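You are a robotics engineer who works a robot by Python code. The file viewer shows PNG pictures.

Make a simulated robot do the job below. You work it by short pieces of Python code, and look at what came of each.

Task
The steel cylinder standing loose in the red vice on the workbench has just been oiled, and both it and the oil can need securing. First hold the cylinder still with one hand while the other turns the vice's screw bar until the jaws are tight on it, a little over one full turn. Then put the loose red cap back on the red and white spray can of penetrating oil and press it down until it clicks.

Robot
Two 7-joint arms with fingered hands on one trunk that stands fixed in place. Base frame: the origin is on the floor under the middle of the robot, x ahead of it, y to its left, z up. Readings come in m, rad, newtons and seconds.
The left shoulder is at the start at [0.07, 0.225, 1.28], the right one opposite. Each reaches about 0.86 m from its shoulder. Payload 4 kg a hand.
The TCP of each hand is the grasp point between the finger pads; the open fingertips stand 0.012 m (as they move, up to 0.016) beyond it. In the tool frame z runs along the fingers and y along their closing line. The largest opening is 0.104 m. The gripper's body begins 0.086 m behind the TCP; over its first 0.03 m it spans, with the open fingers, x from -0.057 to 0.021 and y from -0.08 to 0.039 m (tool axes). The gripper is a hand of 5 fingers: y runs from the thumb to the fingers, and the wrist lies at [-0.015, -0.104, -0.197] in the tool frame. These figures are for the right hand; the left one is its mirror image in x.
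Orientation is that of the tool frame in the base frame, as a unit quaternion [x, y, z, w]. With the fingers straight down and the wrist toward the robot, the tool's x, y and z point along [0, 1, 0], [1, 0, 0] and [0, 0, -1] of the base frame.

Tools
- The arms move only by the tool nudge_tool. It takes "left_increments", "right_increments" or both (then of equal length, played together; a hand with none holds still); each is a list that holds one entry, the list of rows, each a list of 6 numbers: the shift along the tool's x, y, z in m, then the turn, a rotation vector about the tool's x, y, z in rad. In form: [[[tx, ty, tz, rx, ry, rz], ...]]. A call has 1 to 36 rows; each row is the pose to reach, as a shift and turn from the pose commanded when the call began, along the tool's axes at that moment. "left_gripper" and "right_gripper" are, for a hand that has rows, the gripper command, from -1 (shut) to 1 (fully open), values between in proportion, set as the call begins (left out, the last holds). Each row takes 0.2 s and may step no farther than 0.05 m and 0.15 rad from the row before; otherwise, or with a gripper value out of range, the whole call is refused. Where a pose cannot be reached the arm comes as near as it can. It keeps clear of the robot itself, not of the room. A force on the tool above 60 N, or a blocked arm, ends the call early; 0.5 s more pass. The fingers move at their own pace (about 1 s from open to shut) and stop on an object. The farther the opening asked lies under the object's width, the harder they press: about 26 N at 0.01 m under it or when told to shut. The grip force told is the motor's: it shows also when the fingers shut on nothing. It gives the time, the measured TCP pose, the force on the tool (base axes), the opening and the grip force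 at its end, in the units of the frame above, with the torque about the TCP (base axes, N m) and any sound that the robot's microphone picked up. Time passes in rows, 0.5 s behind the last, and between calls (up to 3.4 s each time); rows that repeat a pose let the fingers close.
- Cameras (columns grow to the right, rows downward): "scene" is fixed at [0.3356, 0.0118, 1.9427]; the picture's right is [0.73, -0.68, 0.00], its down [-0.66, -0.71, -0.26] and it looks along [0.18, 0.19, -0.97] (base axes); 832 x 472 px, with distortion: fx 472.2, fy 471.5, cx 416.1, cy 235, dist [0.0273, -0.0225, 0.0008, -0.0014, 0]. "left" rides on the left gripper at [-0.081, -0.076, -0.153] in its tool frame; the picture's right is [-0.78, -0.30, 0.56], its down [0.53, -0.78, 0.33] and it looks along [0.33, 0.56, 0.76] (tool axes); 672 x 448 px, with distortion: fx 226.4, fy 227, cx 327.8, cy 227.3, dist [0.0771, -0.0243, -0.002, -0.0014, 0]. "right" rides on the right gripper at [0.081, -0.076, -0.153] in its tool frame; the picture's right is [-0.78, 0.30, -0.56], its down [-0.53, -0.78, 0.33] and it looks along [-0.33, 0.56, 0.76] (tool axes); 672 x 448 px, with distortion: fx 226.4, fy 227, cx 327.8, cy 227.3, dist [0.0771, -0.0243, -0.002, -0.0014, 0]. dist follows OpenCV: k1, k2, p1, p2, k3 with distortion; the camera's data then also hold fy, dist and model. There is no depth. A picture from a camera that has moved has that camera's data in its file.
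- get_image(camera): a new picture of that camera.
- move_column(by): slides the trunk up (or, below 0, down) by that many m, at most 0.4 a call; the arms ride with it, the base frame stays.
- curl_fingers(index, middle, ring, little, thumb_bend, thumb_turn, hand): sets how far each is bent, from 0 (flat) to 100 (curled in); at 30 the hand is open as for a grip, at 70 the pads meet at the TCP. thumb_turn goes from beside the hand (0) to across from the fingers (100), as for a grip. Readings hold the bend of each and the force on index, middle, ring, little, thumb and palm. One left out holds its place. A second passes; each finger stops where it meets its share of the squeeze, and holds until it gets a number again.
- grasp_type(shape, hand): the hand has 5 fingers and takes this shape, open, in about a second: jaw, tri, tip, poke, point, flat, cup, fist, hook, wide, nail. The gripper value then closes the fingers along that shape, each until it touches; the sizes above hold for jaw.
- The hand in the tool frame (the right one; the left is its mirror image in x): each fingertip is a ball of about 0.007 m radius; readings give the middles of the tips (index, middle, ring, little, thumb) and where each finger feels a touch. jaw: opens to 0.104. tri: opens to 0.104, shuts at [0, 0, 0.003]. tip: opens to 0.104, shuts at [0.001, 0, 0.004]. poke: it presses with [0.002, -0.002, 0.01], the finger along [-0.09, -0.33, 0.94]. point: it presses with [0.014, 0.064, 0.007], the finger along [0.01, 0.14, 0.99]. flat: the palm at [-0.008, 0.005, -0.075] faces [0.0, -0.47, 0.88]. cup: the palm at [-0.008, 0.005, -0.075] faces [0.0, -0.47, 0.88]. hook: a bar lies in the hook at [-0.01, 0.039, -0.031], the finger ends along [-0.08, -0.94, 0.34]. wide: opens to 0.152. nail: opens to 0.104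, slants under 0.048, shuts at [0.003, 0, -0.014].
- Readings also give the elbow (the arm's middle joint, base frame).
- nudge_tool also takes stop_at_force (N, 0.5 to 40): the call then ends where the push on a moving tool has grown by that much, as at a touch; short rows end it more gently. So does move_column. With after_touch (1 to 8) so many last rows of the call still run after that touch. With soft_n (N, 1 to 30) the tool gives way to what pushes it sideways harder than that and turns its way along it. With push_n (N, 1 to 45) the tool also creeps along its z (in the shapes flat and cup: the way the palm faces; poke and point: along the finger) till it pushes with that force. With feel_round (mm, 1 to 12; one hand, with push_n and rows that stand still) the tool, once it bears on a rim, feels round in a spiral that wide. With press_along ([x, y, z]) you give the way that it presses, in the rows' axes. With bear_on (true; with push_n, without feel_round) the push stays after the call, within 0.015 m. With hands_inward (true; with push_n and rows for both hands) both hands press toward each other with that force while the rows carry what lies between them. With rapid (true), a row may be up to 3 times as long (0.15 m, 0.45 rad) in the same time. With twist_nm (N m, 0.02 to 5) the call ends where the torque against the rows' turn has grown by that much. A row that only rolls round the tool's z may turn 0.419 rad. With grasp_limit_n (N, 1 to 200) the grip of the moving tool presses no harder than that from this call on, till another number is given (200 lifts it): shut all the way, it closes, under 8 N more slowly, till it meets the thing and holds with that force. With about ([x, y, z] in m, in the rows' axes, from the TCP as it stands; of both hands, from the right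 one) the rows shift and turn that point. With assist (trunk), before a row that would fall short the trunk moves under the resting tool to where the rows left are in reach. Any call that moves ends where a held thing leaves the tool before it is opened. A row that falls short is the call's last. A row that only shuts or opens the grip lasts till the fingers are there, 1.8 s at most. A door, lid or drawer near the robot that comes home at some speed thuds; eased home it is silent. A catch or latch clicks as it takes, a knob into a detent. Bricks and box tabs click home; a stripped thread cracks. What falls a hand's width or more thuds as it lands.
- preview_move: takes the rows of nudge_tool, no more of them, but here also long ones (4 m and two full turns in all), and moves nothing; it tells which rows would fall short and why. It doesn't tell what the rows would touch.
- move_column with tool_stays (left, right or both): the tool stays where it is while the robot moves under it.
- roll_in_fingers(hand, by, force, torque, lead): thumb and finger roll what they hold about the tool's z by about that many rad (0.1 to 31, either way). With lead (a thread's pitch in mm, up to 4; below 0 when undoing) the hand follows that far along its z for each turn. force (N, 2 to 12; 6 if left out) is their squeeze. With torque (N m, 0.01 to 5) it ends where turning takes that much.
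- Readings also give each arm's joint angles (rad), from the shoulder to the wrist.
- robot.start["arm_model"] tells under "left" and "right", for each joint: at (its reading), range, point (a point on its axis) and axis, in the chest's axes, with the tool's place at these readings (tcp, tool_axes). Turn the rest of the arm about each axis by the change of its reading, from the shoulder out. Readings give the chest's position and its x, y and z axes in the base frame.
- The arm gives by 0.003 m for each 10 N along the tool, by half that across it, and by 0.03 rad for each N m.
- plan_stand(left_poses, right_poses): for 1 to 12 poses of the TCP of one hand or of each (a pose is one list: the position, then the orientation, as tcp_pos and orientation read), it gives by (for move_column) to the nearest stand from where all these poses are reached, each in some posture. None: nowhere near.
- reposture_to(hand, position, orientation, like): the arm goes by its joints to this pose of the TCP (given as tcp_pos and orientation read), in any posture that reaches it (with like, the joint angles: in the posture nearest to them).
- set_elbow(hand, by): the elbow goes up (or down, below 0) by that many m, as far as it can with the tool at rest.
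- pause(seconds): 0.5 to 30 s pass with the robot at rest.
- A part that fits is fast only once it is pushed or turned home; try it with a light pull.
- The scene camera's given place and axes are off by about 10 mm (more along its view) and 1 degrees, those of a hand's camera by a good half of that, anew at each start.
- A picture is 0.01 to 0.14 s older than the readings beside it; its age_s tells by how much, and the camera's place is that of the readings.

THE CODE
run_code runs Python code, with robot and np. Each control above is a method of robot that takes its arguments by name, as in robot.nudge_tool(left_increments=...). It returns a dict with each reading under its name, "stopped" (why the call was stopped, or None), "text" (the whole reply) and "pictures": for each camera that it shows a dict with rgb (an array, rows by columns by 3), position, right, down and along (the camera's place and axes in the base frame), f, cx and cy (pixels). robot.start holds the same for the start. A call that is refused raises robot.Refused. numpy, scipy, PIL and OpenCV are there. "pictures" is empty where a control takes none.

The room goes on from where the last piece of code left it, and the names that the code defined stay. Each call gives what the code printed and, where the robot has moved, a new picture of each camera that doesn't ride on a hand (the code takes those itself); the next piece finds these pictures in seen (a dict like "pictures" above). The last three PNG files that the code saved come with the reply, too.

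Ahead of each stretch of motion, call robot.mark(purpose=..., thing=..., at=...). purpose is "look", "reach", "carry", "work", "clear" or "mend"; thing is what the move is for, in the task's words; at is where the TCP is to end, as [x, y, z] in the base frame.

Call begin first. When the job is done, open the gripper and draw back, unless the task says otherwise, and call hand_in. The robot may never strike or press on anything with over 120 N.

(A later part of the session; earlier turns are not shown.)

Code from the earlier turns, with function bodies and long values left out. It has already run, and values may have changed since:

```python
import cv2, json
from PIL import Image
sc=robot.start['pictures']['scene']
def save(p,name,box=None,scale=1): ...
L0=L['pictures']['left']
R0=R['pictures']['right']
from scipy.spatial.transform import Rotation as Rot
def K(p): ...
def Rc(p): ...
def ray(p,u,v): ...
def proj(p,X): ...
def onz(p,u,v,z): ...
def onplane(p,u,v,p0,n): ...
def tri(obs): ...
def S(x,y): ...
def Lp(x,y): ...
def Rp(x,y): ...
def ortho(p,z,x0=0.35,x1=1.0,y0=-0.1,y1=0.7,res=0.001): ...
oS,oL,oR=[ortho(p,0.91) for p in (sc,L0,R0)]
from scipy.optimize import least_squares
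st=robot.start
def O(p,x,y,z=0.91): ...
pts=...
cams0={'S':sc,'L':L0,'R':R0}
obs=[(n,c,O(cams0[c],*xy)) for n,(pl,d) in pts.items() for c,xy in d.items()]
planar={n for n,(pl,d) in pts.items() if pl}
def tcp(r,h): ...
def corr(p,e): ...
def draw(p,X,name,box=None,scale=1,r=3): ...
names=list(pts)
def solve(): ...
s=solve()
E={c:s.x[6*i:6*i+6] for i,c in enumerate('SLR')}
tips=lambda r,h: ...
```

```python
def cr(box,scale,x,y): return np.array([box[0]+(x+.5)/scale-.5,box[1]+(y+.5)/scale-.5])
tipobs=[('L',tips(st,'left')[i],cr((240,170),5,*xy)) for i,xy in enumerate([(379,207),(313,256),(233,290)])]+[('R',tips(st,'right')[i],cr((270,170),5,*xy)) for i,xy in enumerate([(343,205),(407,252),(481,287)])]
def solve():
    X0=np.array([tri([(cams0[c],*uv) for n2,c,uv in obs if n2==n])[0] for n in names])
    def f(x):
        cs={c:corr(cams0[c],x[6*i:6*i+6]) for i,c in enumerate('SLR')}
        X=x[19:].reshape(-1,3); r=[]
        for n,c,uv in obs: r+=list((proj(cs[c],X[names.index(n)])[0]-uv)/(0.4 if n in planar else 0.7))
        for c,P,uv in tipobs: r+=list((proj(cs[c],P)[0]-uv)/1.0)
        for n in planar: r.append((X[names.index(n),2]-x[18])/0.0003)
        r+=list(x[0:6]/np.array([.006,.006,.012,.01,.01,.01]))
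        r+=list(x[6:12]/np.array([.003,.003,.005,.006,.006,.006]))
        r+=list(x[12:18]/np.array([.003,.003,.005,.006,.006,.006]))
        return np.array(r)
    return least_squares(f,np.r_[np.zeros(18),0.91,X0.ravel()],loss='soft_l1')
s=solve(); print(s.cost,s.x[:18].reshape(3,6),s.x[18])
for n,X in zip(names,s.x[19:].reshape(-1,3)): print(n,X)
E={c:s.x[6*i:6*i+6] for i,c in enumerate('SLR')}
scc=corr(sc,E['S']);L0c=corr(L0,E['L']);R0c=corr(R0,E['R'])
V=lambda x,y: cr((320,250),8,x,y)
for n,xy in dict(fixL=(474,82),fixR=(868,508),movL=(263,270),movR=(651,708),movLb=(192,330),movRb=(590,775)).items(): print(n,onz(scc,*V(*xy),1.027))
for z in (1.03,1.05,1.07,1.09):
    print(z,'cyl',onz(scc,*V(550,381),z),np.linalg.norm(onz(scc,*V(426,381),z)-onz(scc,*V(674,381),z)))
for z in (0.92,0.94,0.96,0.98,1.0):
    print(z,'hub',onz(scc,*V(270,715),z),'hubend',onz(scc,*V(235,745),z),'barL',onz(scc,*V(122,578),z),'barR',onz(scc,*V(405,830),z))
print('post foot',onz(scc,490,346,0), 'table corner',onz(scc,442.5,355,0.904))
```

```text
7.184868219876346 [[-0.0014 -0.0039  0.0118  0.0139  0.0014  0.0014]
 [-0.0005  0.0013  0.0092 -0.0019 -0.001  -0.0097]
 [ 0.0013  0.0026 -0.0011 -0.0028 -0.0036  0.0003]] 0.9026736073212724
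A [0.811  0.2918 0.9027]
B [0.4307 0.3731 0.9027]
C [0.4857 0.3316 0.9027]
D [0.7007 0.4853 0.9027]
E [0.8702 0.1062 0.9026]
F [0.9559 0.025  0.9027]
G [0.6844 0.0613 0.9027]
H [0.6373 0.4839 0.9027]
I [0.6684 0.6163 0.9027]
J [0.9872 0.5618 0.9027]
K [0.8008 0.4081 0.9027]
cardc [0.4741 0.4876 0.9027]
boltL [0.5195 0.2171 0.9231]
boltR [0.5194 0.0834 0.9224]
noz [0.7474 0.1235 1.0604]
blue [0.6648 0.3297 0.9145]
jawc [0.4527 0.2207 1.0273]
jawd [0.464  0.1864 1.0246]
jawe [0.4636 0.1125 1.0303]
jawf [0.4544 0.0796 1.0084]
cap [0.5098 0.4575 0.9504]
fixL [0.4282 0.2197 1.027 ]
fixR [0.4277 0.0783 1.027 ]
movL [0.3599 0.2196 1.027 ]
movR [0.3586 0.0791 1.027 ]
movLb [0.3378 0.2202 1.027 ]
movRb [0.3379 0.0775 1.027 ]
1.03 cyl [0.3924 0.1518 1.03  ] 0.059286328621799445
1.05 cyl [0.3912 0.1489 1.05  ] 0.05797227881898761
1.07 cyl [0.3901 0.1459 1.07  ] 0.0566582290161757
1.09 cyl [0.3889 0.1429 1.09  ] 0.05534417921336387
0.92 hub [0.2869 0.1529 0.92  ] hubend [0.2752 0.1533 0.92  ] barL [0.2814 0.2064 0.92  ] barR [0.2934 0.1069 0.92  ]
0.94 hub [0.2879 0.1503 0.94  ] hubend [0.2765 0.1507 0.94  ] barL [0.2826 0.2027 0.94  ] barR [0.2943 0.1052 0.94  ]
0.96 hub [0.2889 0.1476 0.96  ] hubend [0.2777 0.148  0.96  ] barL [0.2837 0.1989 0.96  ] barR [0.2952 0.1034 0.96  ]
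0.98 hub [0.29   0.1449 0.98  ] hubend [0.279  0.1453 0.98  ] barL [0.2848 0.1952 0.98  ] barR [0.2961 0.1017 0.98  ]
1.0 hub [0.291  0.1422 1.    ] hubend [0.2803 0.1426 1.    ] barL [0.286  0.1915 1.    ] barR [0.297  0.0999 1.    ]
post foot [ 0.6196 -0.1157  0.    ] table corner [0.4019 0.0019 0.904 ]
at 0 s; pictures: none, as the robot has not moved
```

```python
R_DOWN=np.array([[0,1,0],[1,0,0],[0,0,-1.]]).T
def Rax(ax,deg): return Rot.from_euler(ax,deg,degrees=True).as_matrix()
def pose7(p,R): return [float(v) for v in list(p)+list(Rot.from_matrix(R).as_quat())]
def rel(c,p,R): return [float(v) for v in list(c[1].T@(np.array(p)-c[0]))+list(Rot.from_matrix(c[1].T@R).as_rotvec())]
cmd={h:tcp(st,h) for h in ('left','right')}
tipF=np.array([-0.016,0.106,-0.022])
def circ(phi,r,x,c=(0.1495,0.945)): 
    a=np.radians(phi); return np.array([x,c[0]-r*np.sin(a),c[1]+r*np.cos(a)])
Rr=Rax('z',90)@R_DOWN
for yaw,pit in ((-25,10),(-30,15),(-30,25),(-20,0),(-35,20)):
    Rl=Rax('z',yaw)@Rax('y',-pit)@R_DOWN
    lp=[pose7(circ(a,0.065,0.305)-Rl@tipF,Rl) for a in range(0,360,45)]
    r=robot.plan_stand(left_poses=lp,right_poses=[pose7([0.39,0.15,1.035],Rr)])
    print(yaw,pit,'fingerdir',Rl@np.array([0,.85,.53]),'wrist',circ(0,0,0.305)+Rl@(np.array([.015,-.104,-.197])-tipF),r['text'])
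# shelf post
for z in (0,0.5,1.0,1.4): print(z,onz(scc,700,262,z),onz(scc,700,305,z))
```

```text
-25 10 fingerdir [ 0.8421 -0.3927 -0.3743] wrist [0.1031 0.2778 1.0809] by: 0.1
-30 15 fingerdir [ 0.8298 -0.4791 -0.2919] wrist [0.1056 0.3004 1.0597] by: 0.1
-30 25 fingerdir [ 0.8611 -0.4972 -0.1211] wrist [0.0916 0.3085 1.0149] by: 0.1
-20 0 fingerdir [ 0.7987 -0.2907 -0.53  ] wrist [0.1183 0.2505 1.12  ] by: None
-35 20 fingerdir [ 0.8028 -0.5621 -0.2073] wrist [0.1121 0.3224 1.0376] by: 0.1
0 [ 1.5055 -0.4701  0.    ] [ 1.3617 -0.5809  0.    ]
0.5 [ 1.2037 -0.3438  0.5   ] [ 1.0971 -0.426   0.5   ]
1.0 [ 0.9019 -0.2176  1.    ] [ 0.8326 -0.271   1.    ]
1.4 [ 0.6605 -0.1166  1.4   ] [ 0.6209 -0.1471  1.4   ]
at 0 s; pictures: scene
```

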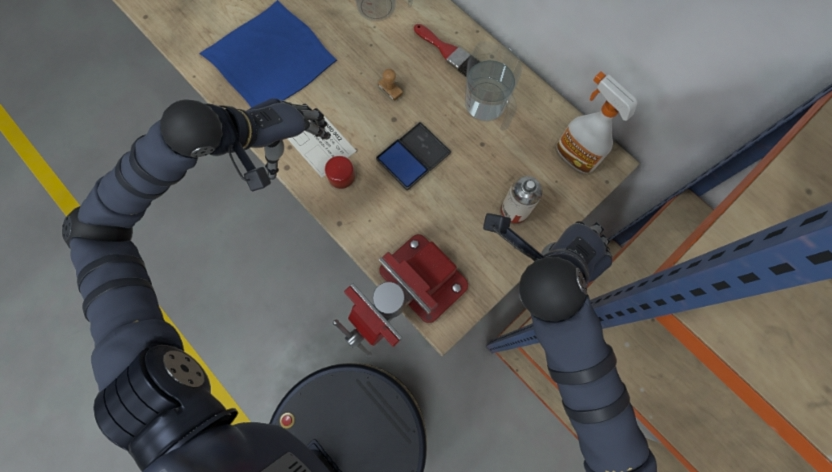

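```python
AM=st['arm_model']
def fk(h,q,cz=1.2787):
    m=AM[h]; T=np.eye(4); P=[]
    for i in range(7):
        a=np.array(m['axis'][i]);a/=np.linalg.norm(a);p=np.array(m['point'][i])
        P.append((T@np.r_[p,1])[:3]+[0,0,cz])
        Rj=Rot.from_rotvec(a*(q[i]-m['at'][i])).as_matrix();Tj=np.eye(4);Tj[:3,:3]=Rj;Tj[:3,3]=p-Rj@p
        T=T@Tj
    return (T@np.r_[m['tcp'],1])[:3]+[0,0,cz],T[:3,:3]@np.array(m['tool_axes']).T,np.array(P)
def ik(h,p,R,q0,cz,w=0.003):
    rg=np.array(AM[h]['range']);mid=rg.mean(1);hw=(rg[:,1]-rg[:,0])/2
    def f(q):
        a,B,_=fk(h,q,cz); return np.r_[a-p,0.3*Rot.from_matrix(B.T@R).as_rotvec(),w*(q-q0),0.01*((q-mid)/hw)**4]
    s=least_squares(f,np.clip(q0,rg[:,0]+1e-3,rg[:,1]-1e-3),bounds=(rg[:,0],rg[:,1])); return s.x,np.linalg.norm(s.fun[:6])
np.set_printoptions(precision=3,suppress=True,linewidth=160)
for dz in (0.1,0.15):
  for yaw,pit in ((-25,10),(-30,20)):
    Rl=Rax('z',yaw)@Rax('y',-pit)@R_DOWN
    q=np.array(AM['left']['at']);print(dz,yaw,pit)
    for a in range(-45,360,90):
        q,e=ik('left',circ(a,0.065,0.305)-Rl@tipF,Rl,q,1.2787+dz); print(a,q,round(e,4),fk('left',q,1.2787+dz)[2][3])
  q,e=ik('right',np.array([0.39,0.15,1.035]),Rr,np.array(AM['right']['at']),1.2787+dz); print('right',q,e,fk('right',q,1.2787+dz)[2][3])
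r=robot.preview_move(right_increments=[[rel(cmd['right'],[0.39,0.15,1.12],Rr),rel(cmd['right'],[0.39,0.15,1.035],Rr)]]);print(r['text'])
```

```text
0.1 -25 10
-45 [-0.953 -0.012  0.423  2.387  0.995 -0.925 -0.986] 0.0009 [-0.189  0.229  1.173]
45 [-1.02   0.131 -0.027  2.45   0.426 -0.667 -0.524] 0.0011 [-0.199  0.268  1.19 ]
135 [-0.886  0.349 -0.202  2.129  0.182 -0.38  -0.154] 0.0003 [-0.159  0.334  1.167]
225 [-0.948  0.686 -0.111  2.077  0.229 -0.202  0.119] 0.0004 [-0.127  0.432  1.213]
315 [-0.982  0.056  0.387  2.387  0.984 -0.858 -0.93 ] 0.0009 [-0.194  0.251  1.181]
0.1 -30 20
-45 [-0.893 -0.026  0.486  2.214  1.35  -0.939 -1.361] 0.0006 [-0.176  0.226  1.158]
45 [-0.998  0.064  0.097  2.298  1.039 -0.591 -1.152] 0.0007 [-0.196  0.248  1.184]
135 [-0.833  0.457 -0.242  1.961  1.07  -0.09  -0.986] 0.0002 [-0.138  0.366  1.164]
225 [-0.555  1.112 -0.783  1.887  1.423  0.478 -0.813] 0.0001 [-0.002  0.515  1.237]
315 [-0.348  1.441 -1.102  2.214  1.725  0.694 -0.982] 0.0003 [0.058 0.55  1.319]
right [ 1.574  0.076 -2.035  1.697 -1.728  0.468 -3.002] 0.0021606898404249427 [ 0.4   -0.232  1.371]
0.15 -25 10
-45 [-0.935  0.053  0.334  2.224  1.019 -0.773 -1.051] 0.0006 [-0.184  0.249  1.218]
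45 [-0.969  0.136 -0.045  2.28   0.48  -0.553 -0.595] 0.0006 [-0.189  0.269  1.227]
135 [-0.817  0.294 -0.204  1.939  0.344 -0.278 -0.355] 0.0002 [-0.148  0.317  1.198]
225 [-0.838  0.626 -0.187  1.89   0.431 -0.117 -0.131] 0.0003 [-0.118  0.415  1.234]
315 [-1.044  0.614  0.036  2.224  0.523 -0.313 -0.198] 0.0007 [-0.153  0.416  1.276]
0.15 -30 20
-45 [-0.857  0.016  0.416  2.042  1.416 -0.846 -1.496] 0.0004 [-0.168  0.238  1.199]
45 [-0.936  0.134  0.033  2.119  1.163 -0.463 -1.275] 0.0004 [-0.182  0.27   1.219]
135 [-0.782  0.179 -0.055  1.758  1.638 -0.348 -1.766] 0.0003 [-0.145  0.283  1.184]
225 [-0.757  0.15   0.245  1.686  1.693 -0.657 -1.811] 0.0002 [-0.14   0.279  1.179]
315 [-0.863  0.028  0.407  2.042  1.423 -0.832 -1.495] 0.0003 [-0.169  0.242  1.2  ]
right [ 1.542  0.007 -2.172  1.615 -1.782  0.33  -2.949] 0.002448033117352812 [ 0.399 -0.211  1.408]
right hand would fall short: row 1, 2 (row 1: joint 7 at its end (1 is at the shoulder); short by 0.016 m and 0.087 rad; another posture of the arm reaches the last pose; with assist the robot looks for a place from which the rows are in reach)
right fingertips at the last pose, as now bent (base frame): [[0.383, 0.207, 1.032], [0.4, 0.208, 1.031], [0.417, 0.208, 1.035], [0.432, 0.206, 1.054], [0.389, 0.09, 1.033]]
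at 0 s; pictures: scene
```

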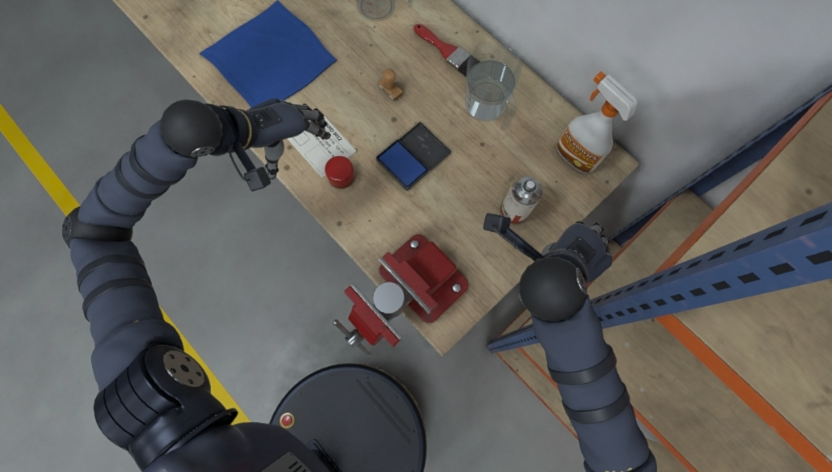

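```python
def brief(r,hs=('left','right')):
    print('stopped:',r.get('stopped'),'t',r.get('time'))
    for h in hs:
        if h+'_tcp_pos' in r:
            print(h,'pos',r[h+'_tcp_pos'],'q',r[h+'_orientation'],'F',r[h+'_wrist_force'],'T',r[h+'_ft_torque'],'w',r[h+'_grip_width'],'gf',r[h+'_finger_force'])
            print('   bend',r[h+'_bend'],'ff',r[h+'_finger forces'],'joints',r[h+'_joint angles'],'elbow',r[h+'_elbow'])
    ex={k:v for k,v in r.items() if k not in st and k!='pictures'}
    if ex: print(ex)
robot.mark(purpose='reach',thing='steel cylinder and the vice\'s screw bar',at=[0.39,0.15,1.04])
r=robot.move_column(by=0.15,tool_stays='both'); print(r['text'])
cmd={h:tcp(r,h) for h in ('left','right')}
for yaw,roll in ((90,10),(85,8),(80,8),(80,0)):
    Rr=Rax('y',-roll)@Rax('z',yaw)@R_DOWN
    p=robot.preview_move(right_increments=[[rel(cmd['right'],[0.39,0.15,1.12],Rr),rel(cmd['right'],[0.39,0.15,1.035],Rr)]]);print(yaw,roll,Rr[:,2],p['text'])
```

```text
time: 2.8
left_tcp_pos: [0.4379, 0.4259, 1.1744]
left_orientation: [0.708, 0.707, 0.0, 0.0]
left_wrist_force: [-0.5, 0.7, 0.3]
left_ft_torque: [-0.01, -0.01, -0.01]
left_grip_width: 0.1034
left_finger_force: 0.1
left_shape: jaw
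left_bend: [30.0, 30.0, 30.0, 30.0, 30.0, 97.0]
left_finger forces: [0.0, 0.0, 0.1, 0.1, 0.1, 0.1]
left_fingertips: [[-0.0059, 0.0577, 0.0032], [0.0109, 0.059, 0.0038], [0.0281, 0.06, 0.0004], [0.043, 0.0565, -0.0194], [0.0004, -0.0587, 0.0017]]
left_joint angles: [-0.15, 0.913, 0.41, 2.131, 0.929, -1.429, 0.216]
left_elbow: [0.0605, 0.4922, 1.2357]
right_tcp_pos: [0.6181, -0.0079, 1.1983]
right_orientation: [0.708, 0.707, 0.001, 0.0]
right_wrist_force: [0.1, 0.7, -0.2]
right_ft_torque: [-0.02, -0.01, 0.0]
right_grip_width: 0.1037
right_finger_force: 0.0
right_shape: jaw
right_bend: [30.0, 30.0, 30.0, 30.0, 30.0, 97.0]
right_finger forces: [0.0, 0.0, 0.1, 0.0, 0.0, 0.0]
right_fingertips: [[0.0057, 0.0578, 0.0033], [-0.0107, 0.0591, 0.0044], [-0.0279, 0.0592, -0.0004], [-0.0434, 0.058, -0.0192], [-0.0005, -0.059, 0.0016]]
right_joint angles: [1.381, 0.305, -1.419, 1.538, -2.361, 1.428, -1.915]
right_elbow: [0.3865, -0.3048, 1.3702]
trunk travel left (down, up): [-0.925, 0.015]
chest position: [0.0003, -0.0006, 1.4306]
chest axes: [[1.0, 0.0, -0.0001], [0.0, 1.0, -0.0001], [0.0001, 0.0001, 1.0]]
90 10 [ 0.174  0.    -0.985] every row is in reach
right fingertips at the last pose, as now bent (base frame): [[0.383, 0.207, 1.032], [0.4, 0.208, 1.033], [0.416, 0.208, 1.04], [0.428, 0.206, 1.062], [0.389, 0.09, 1.034]]
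85 8 [ 0.139  0.    -0.99 ] every row is in reach
right fingertips at the last pose, as now bent (base frame): [[0.388, 0.208, 1.032], [0.405, 0.207, 1.034], [0.421, 0.206, 1.04], [0.433, 0.202, 1.061], [0.384, 0.091, 1.033]]
80 8 [ 0.139  0.    -0.99 ] every row is in reach
right fingertips at the last pose, as now bent (base frame): [[0.393, 0.208, 1.033], [0.41, 0.206, 1.034], [0.426, 0.203, 1.041], [0.438, 0.198, 1.062], [0.379, 0.091, 1.032]]
80 0 [ 0.  0. -1.] every row is in reach
right fingertips at the last pose, as now bent (base frame): [[0.393, 0.208, 1.033], [0.41, 0.206, 1.032], [0.427, 0.203, 1.035], [0.441, 0.198, 1.054], [0.379, 0.091, 1.034]]
at 3 s; pictures: scene
```

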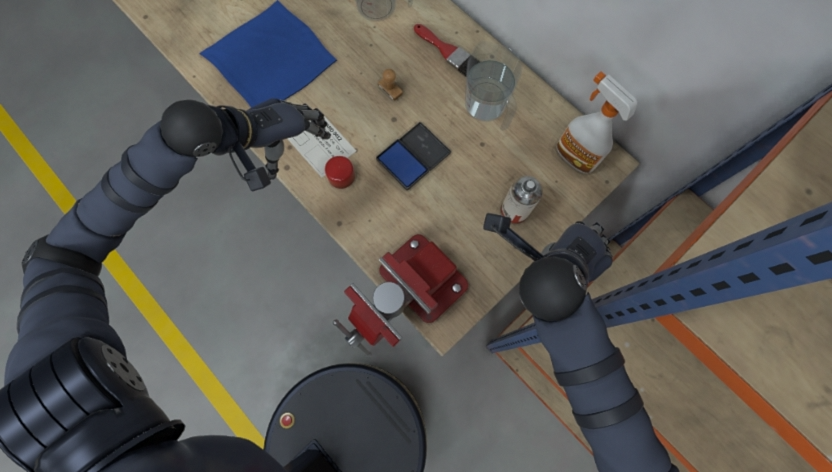

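```python
robot.mark(purpose='reach',thing='steel cylinder',at=[0.39,0.15,1.04])
r=robot.grasp_type(shape='tri',hand='right'); print(r['right_fingertips'],r['right_bend'])
robot.mark(purpose='reach',thing="vice's screw bar",at=[0.22,0.26,1.04])
r=robot.curl_fingers(index=0,middle=100,ring=100,little=100,hand='left'); print(r['left_fingertips'],r['left_bend'],r['left_finger forces'])
last=r
L1=robot.get_image(camera='left')['pictures']['left']; R1=robot.get_image(camera='right')['pictures']['right']
draw(corr(L1,E['L']),tips(r,'left'),'b.png',None,2)
draw(corr(R1,E['R']),tips(r,'right'),'c.png',None,2)
```

```text
[[0.0081, 0.0583, 0.003], [-0.0094, 0.0585, 0.004], [-0.0246, -0.0081, -0.0505], [-0.0371, -0.0097, -0.0558], [0.0008, -0.0604, 0.0021]] [31.0, 30.0, 92.0, 92.0, 30.0, 97.0]
[[-0.0092, 0.0699, -0.0019], [0.0096, 0.0073, -0.0081], [0.027, 0.0065, -0.0052], [0.0416, 0.0094, -0.0116], [0.0004, -0.0587, 0.0017]] [22.0, 73.0, 72.0, 70.0, 33.0, 97.0] [0.1, 0.0, 0.0, 0.0, 0.0, 0.0]
at 5 s; pictures: scene, b.png, c.png
```

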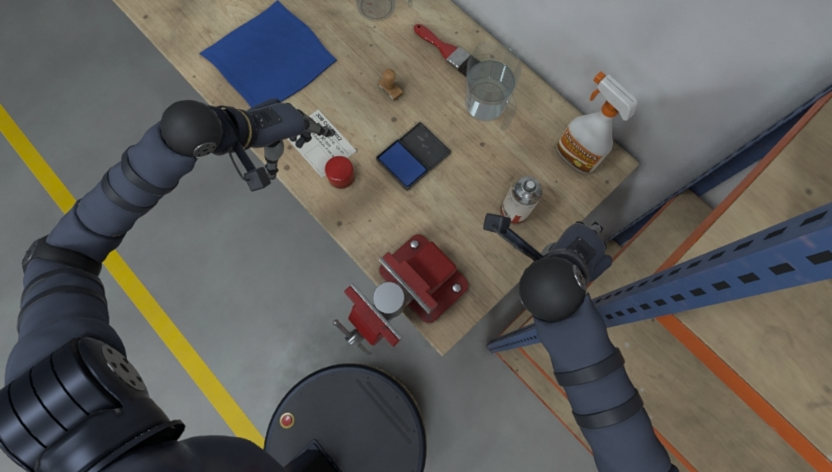

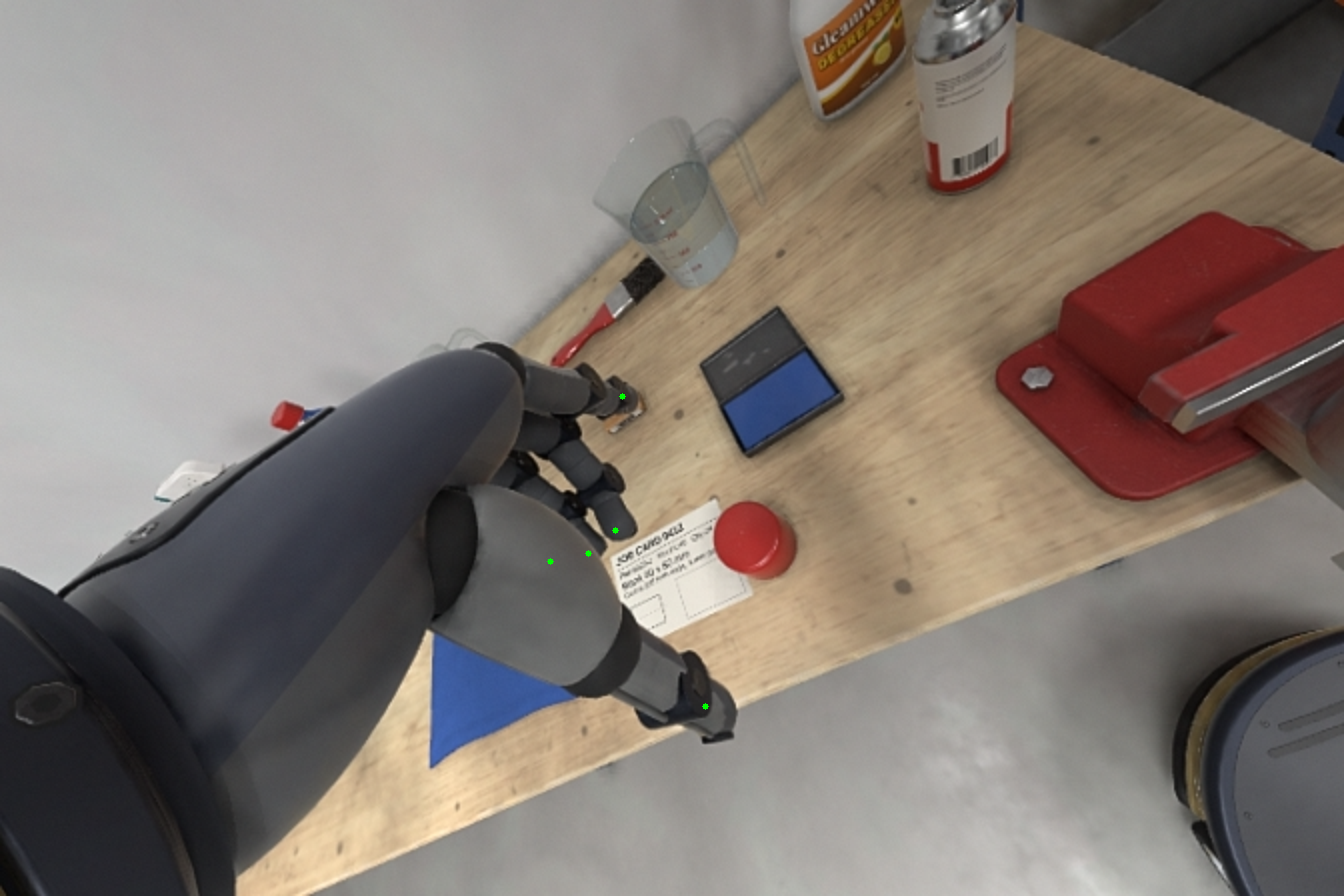

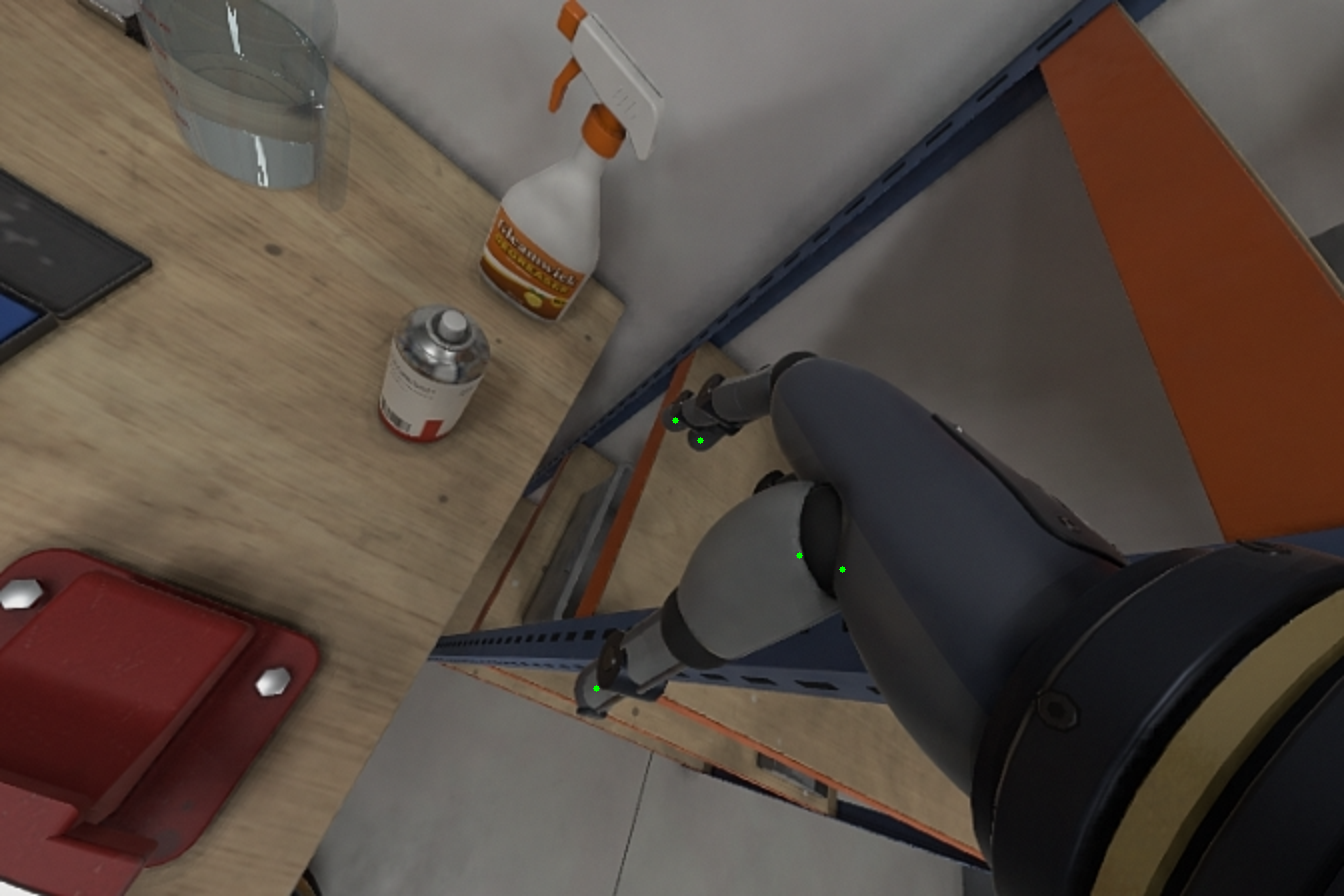

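```python
from scipy.spatial.transform import Slerp
from scipy.interpolate import PchipInterpolator
def ease(n):
    t=np.arange(1,n+1)/n; return 0.35*t+0.65*(0.5-0.5*np.cos(np.pi*t))
def path(c,p,R,n,via=None):
    s=ease(n); p=np.array(p,float)
    if via is None: P=c[0]+np.outer(s,p-c[0])
    else:
        from math import comb
        C=np.array([c[0]]+[np.array(v,float) for v in via]+[p]); k=len(C)-1
        u=np.linspace(0,1,400); B=sum(np.outer(comb(k,i)*u**i*(1-u)**(k-i),C[i]) for i in range(k+1))
        d=np.r_[0,np.cumsum(np.linalg.norm(np.diff(B,axis=0),axis=1))]; d/=d[-1]
        P=np.stack([np.interp(s,d,B[:,j]) for j in range(3)],1)
    Rs=Slerp([0,1],Rot.from_matrix([c[1],R]))(np.clip(s,0,1)).as_matrix()
    return list(zip(P,Rs))
def rows(h,ps): return [[rel(cmd[h],p,R) for p,R in ps]]
def go(left=None,right=None,**kw):
    global last
    a={}
    if left: a['left_increments']=rows('left',left)
    if right: a['right_increments']=rows('right',right)
    r=robot.nudge_tool(**a,**kw); last=r
    for h,ps in (('left',left),('right',right)):
        if ps: cmd[h]=(np.array(ps[-1][0]),ps[-1][1]) if not r['stopped'] else tcp(r,h)
    return r
def prev(left=None,right=None):
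    a={}
    if left: a['left_increments']=rows('left',left)
    if right: a['right_increments']=rows('right',right)
    t=robot.preview_move(**a)['text']; print(t); return t
cmd={h:tcp(last,h) for h in ('left','right')}
Rr=Rax('y',-7)@Rax('z',88)@R_DOWN
for yaw,pit in ((-25,10),(-28,15),(-30,20)):
    Rl=Rax('z',yaw)@Rax('y',-pit)@R_DOWN
    pl=np.array([0.25,0.225,0.995])-Rl@tipF
    ps=path(cmd['left'],pl,Rl,6)+[(circ(a,0.065,0.305)-Rl@tipF,Rl) for a in range(-45,380,20)]
    print(yaw,pit,pl,'cam',pl+Rl@np.array([-.081,-.076,-.153])); prev(left=ps)
prev(right=path(cmd['right'],[0.385,0.148,1.11],Rr,16))
```

```text
-25 10 [0.166 0.282 0.955] cam [0.039 0.251 1.092]
every row is in reach
left fingertips at the last pose, as now bent (base frame): [[0.278, 0.151, 0.982], [0.228, 0.196, 0.977], [0.235, 0.211, 0.974], [0.243, 0.223, 0.981], [0.168, 0.213, 0.956]]
-28 15 [0.172 0.285 0.946] cam [0.034 0.266 1.074]
every row is in reach
left fingertips at the last pose, as now bent (base frame): [[0.282, 0.152, 0.979], [0.234, 0.198, 0.968], [0.242, 0.213, 0.965], [0.251, 0.224, 0.973], [0.177, 0.217, 0.942]]
-30 20 [0.178 0.285 0.938] cam [0.031 0.277 1.056]
every row is in reach
left fingertips at the last pose, as now bent (base frame): [[0.284, 0.151, 0.977], [0.24, 0.199, 0.961], [0.249, 0.213, 0.957], [0.257, 0.225, 0.965], [0.185, 0.219, 0.929]]
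every row is in reach
right fingertips at the last pose, as now bent (base frame): [[0.379, 0.206, 1.106], [0.396, 0.206, 1.107], [0.403, 0.14, 1.167], [0.413, 0.138, 1.176], [0.383, 0.087, 1.108]]
at 5 s; pictures: scene
```

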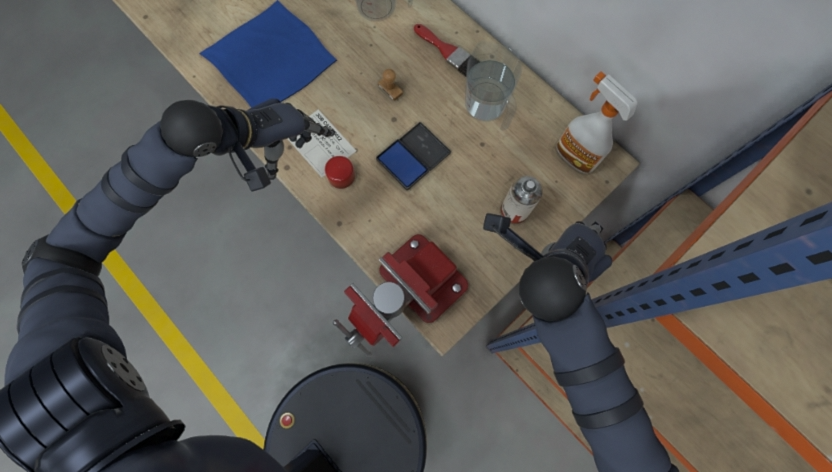

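```python
Rl=Rax('z',-27)@Rax('y',-15)@R_DOWN
pl=np.array([0.25,0.225,0.995])-Rl@tipF
robot.mark(purpose='reach',thing="steel cylinder (right hand) and vice's screw bar (left hand)",at=[0.383,0.148,1.105])
n=17
r=go(left=path(cmd['left'],pl,Rl,n,via=[[0.24,0.37,1.08]]),right=path(cmd['right'],[0.383,0.148,1.105],Rr,n,via=[[0.42,0.12,1.19]]))
brief(r); print(r['left_fingertips'],r['right_fingertips'])
r2=r
L2=robot.get_image(camera='left')['pictures']['left']; R2=robot.get_image(camera='right')['pictures']['right']
draw(corr(L2,E['L']),tips(r,'left'),'b.png',None,2)
draw(corr(R2,E['R']),tips(r,'right'),'c.png',None,2)
```

```text
stopped: None t 8.9
left pos [0.1701, 0.2823, 0.9464] q [0.845, 0.518, 0.069, 0.111] F [-0.3, 0.0, 0.4] T [-0.01, 0.03, 0.03] w 0.1434 gf 0.1
   bend [0.0, 100.0, 100.0, 99.0, 30.0, 97.0] ff [0.0, 0.1, 0.1, 0.0, 0.0, 0.1] joints [-1.073, 0.068, 0.44, 2.11, 1.517, -0.742, -1.518] elbow [-0.2085, 0.256, 1.2573]
right pos [0.384, 0.1481, 1.1041] q [0.017, 0.998, 0.001, 0.061] F [-0.5, 0.2, 0.0] T [0.01, 0.0, -0.04] w 0.1022 gf 0.0
   bend [31.0, 30.0, 95.0, 96.0, 30.0, 97.0] ff [0.1, 0.0, 0.0, 0.0, 0.0, 0.0] joints [1.295, 0.183, -1.698, 1.831, -2.124, 0.852, -2.936] elbow [0.3841, -0.264, 1.3375]
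{"left joints allow a turn about the tool's z of": [4.712, -0.524], "right joints allow a turn about the tool's z of": [2.094, 0.0]}
[[-0.0118, 0.0963, -0.0248], [0.0099, -0.0071, -0.0563], [0.0247, -0.0092, -0.0635], [0.0357, -0.012, -0.0648], [0.0, -0.0604, 0.0023]] [[0.0081, 0.0583, 0.003], [-0.0094, 0.0585, 0.004], [-0.025, -0.0073, -0.055], [-0.0366, -0.0077, -0.0624], [0.0008, -0.0604, 0.0021]]
at 9 s; pictures: scene, b.png, c.png
```

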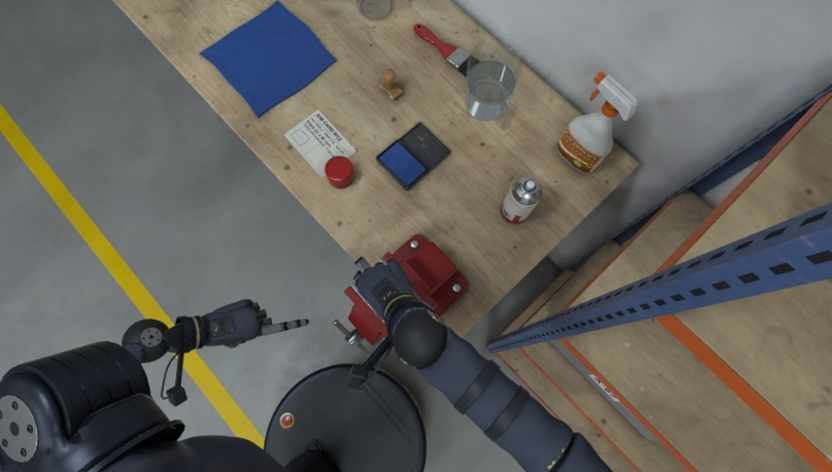

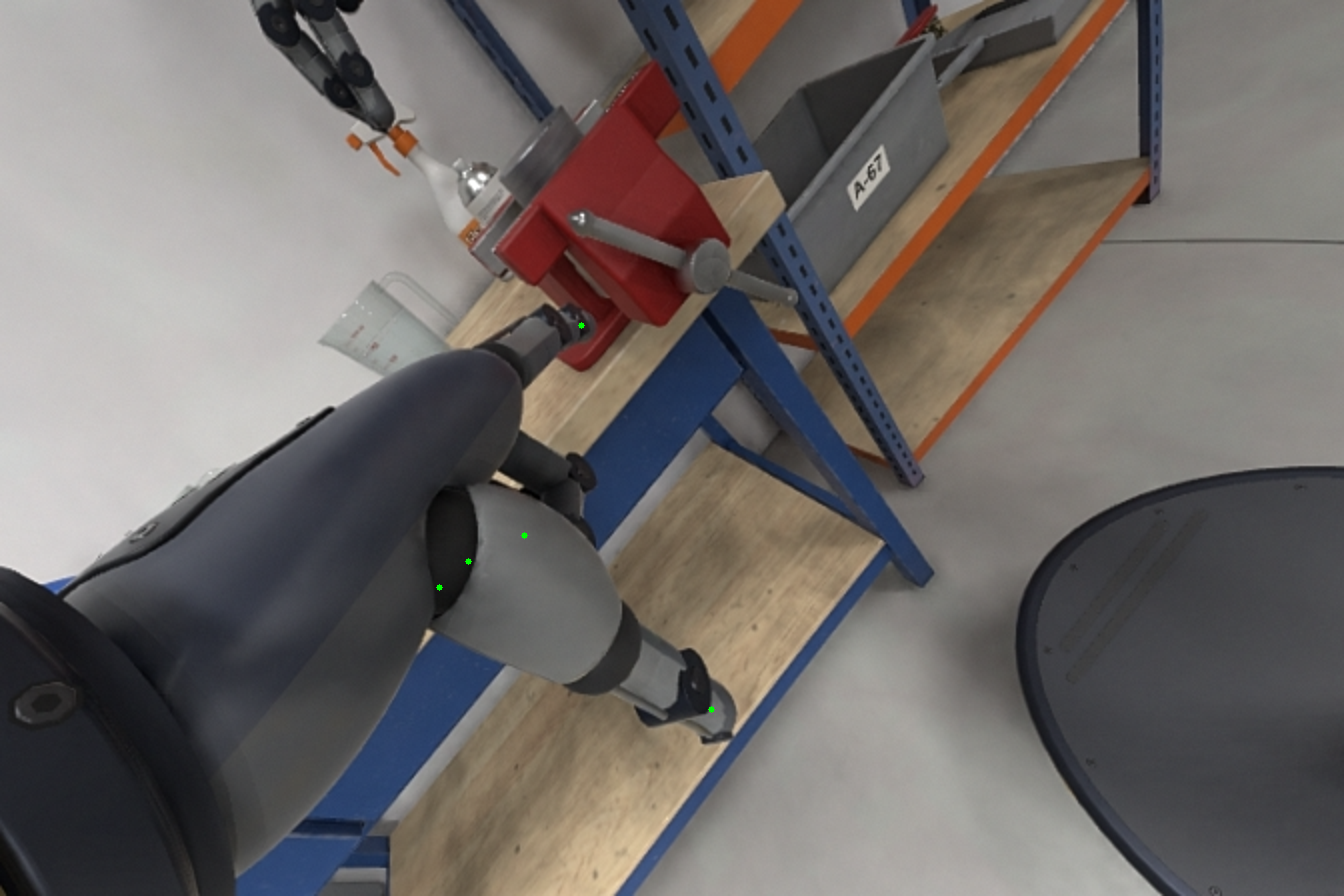

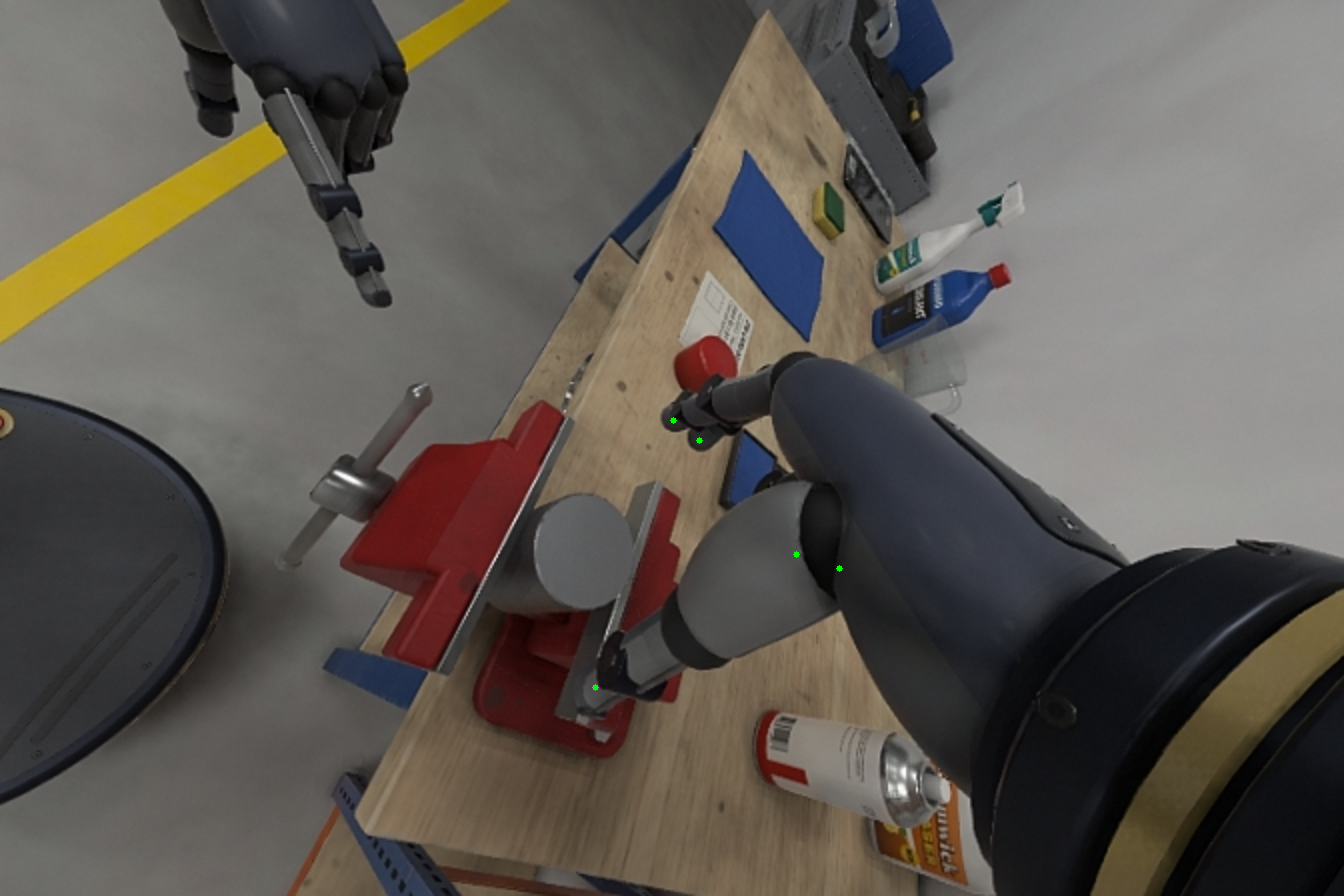

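```python
sc2=seen['scene']
save(L2,'a.png',(220,20,420,200),6)
save(R2,'b.png',(125,110,365,380),4.5)
save(sc2,'c.png',(260,280,400,380),8)
```

```text
at 9 s; pictures: a.png, b.png, c.png
```

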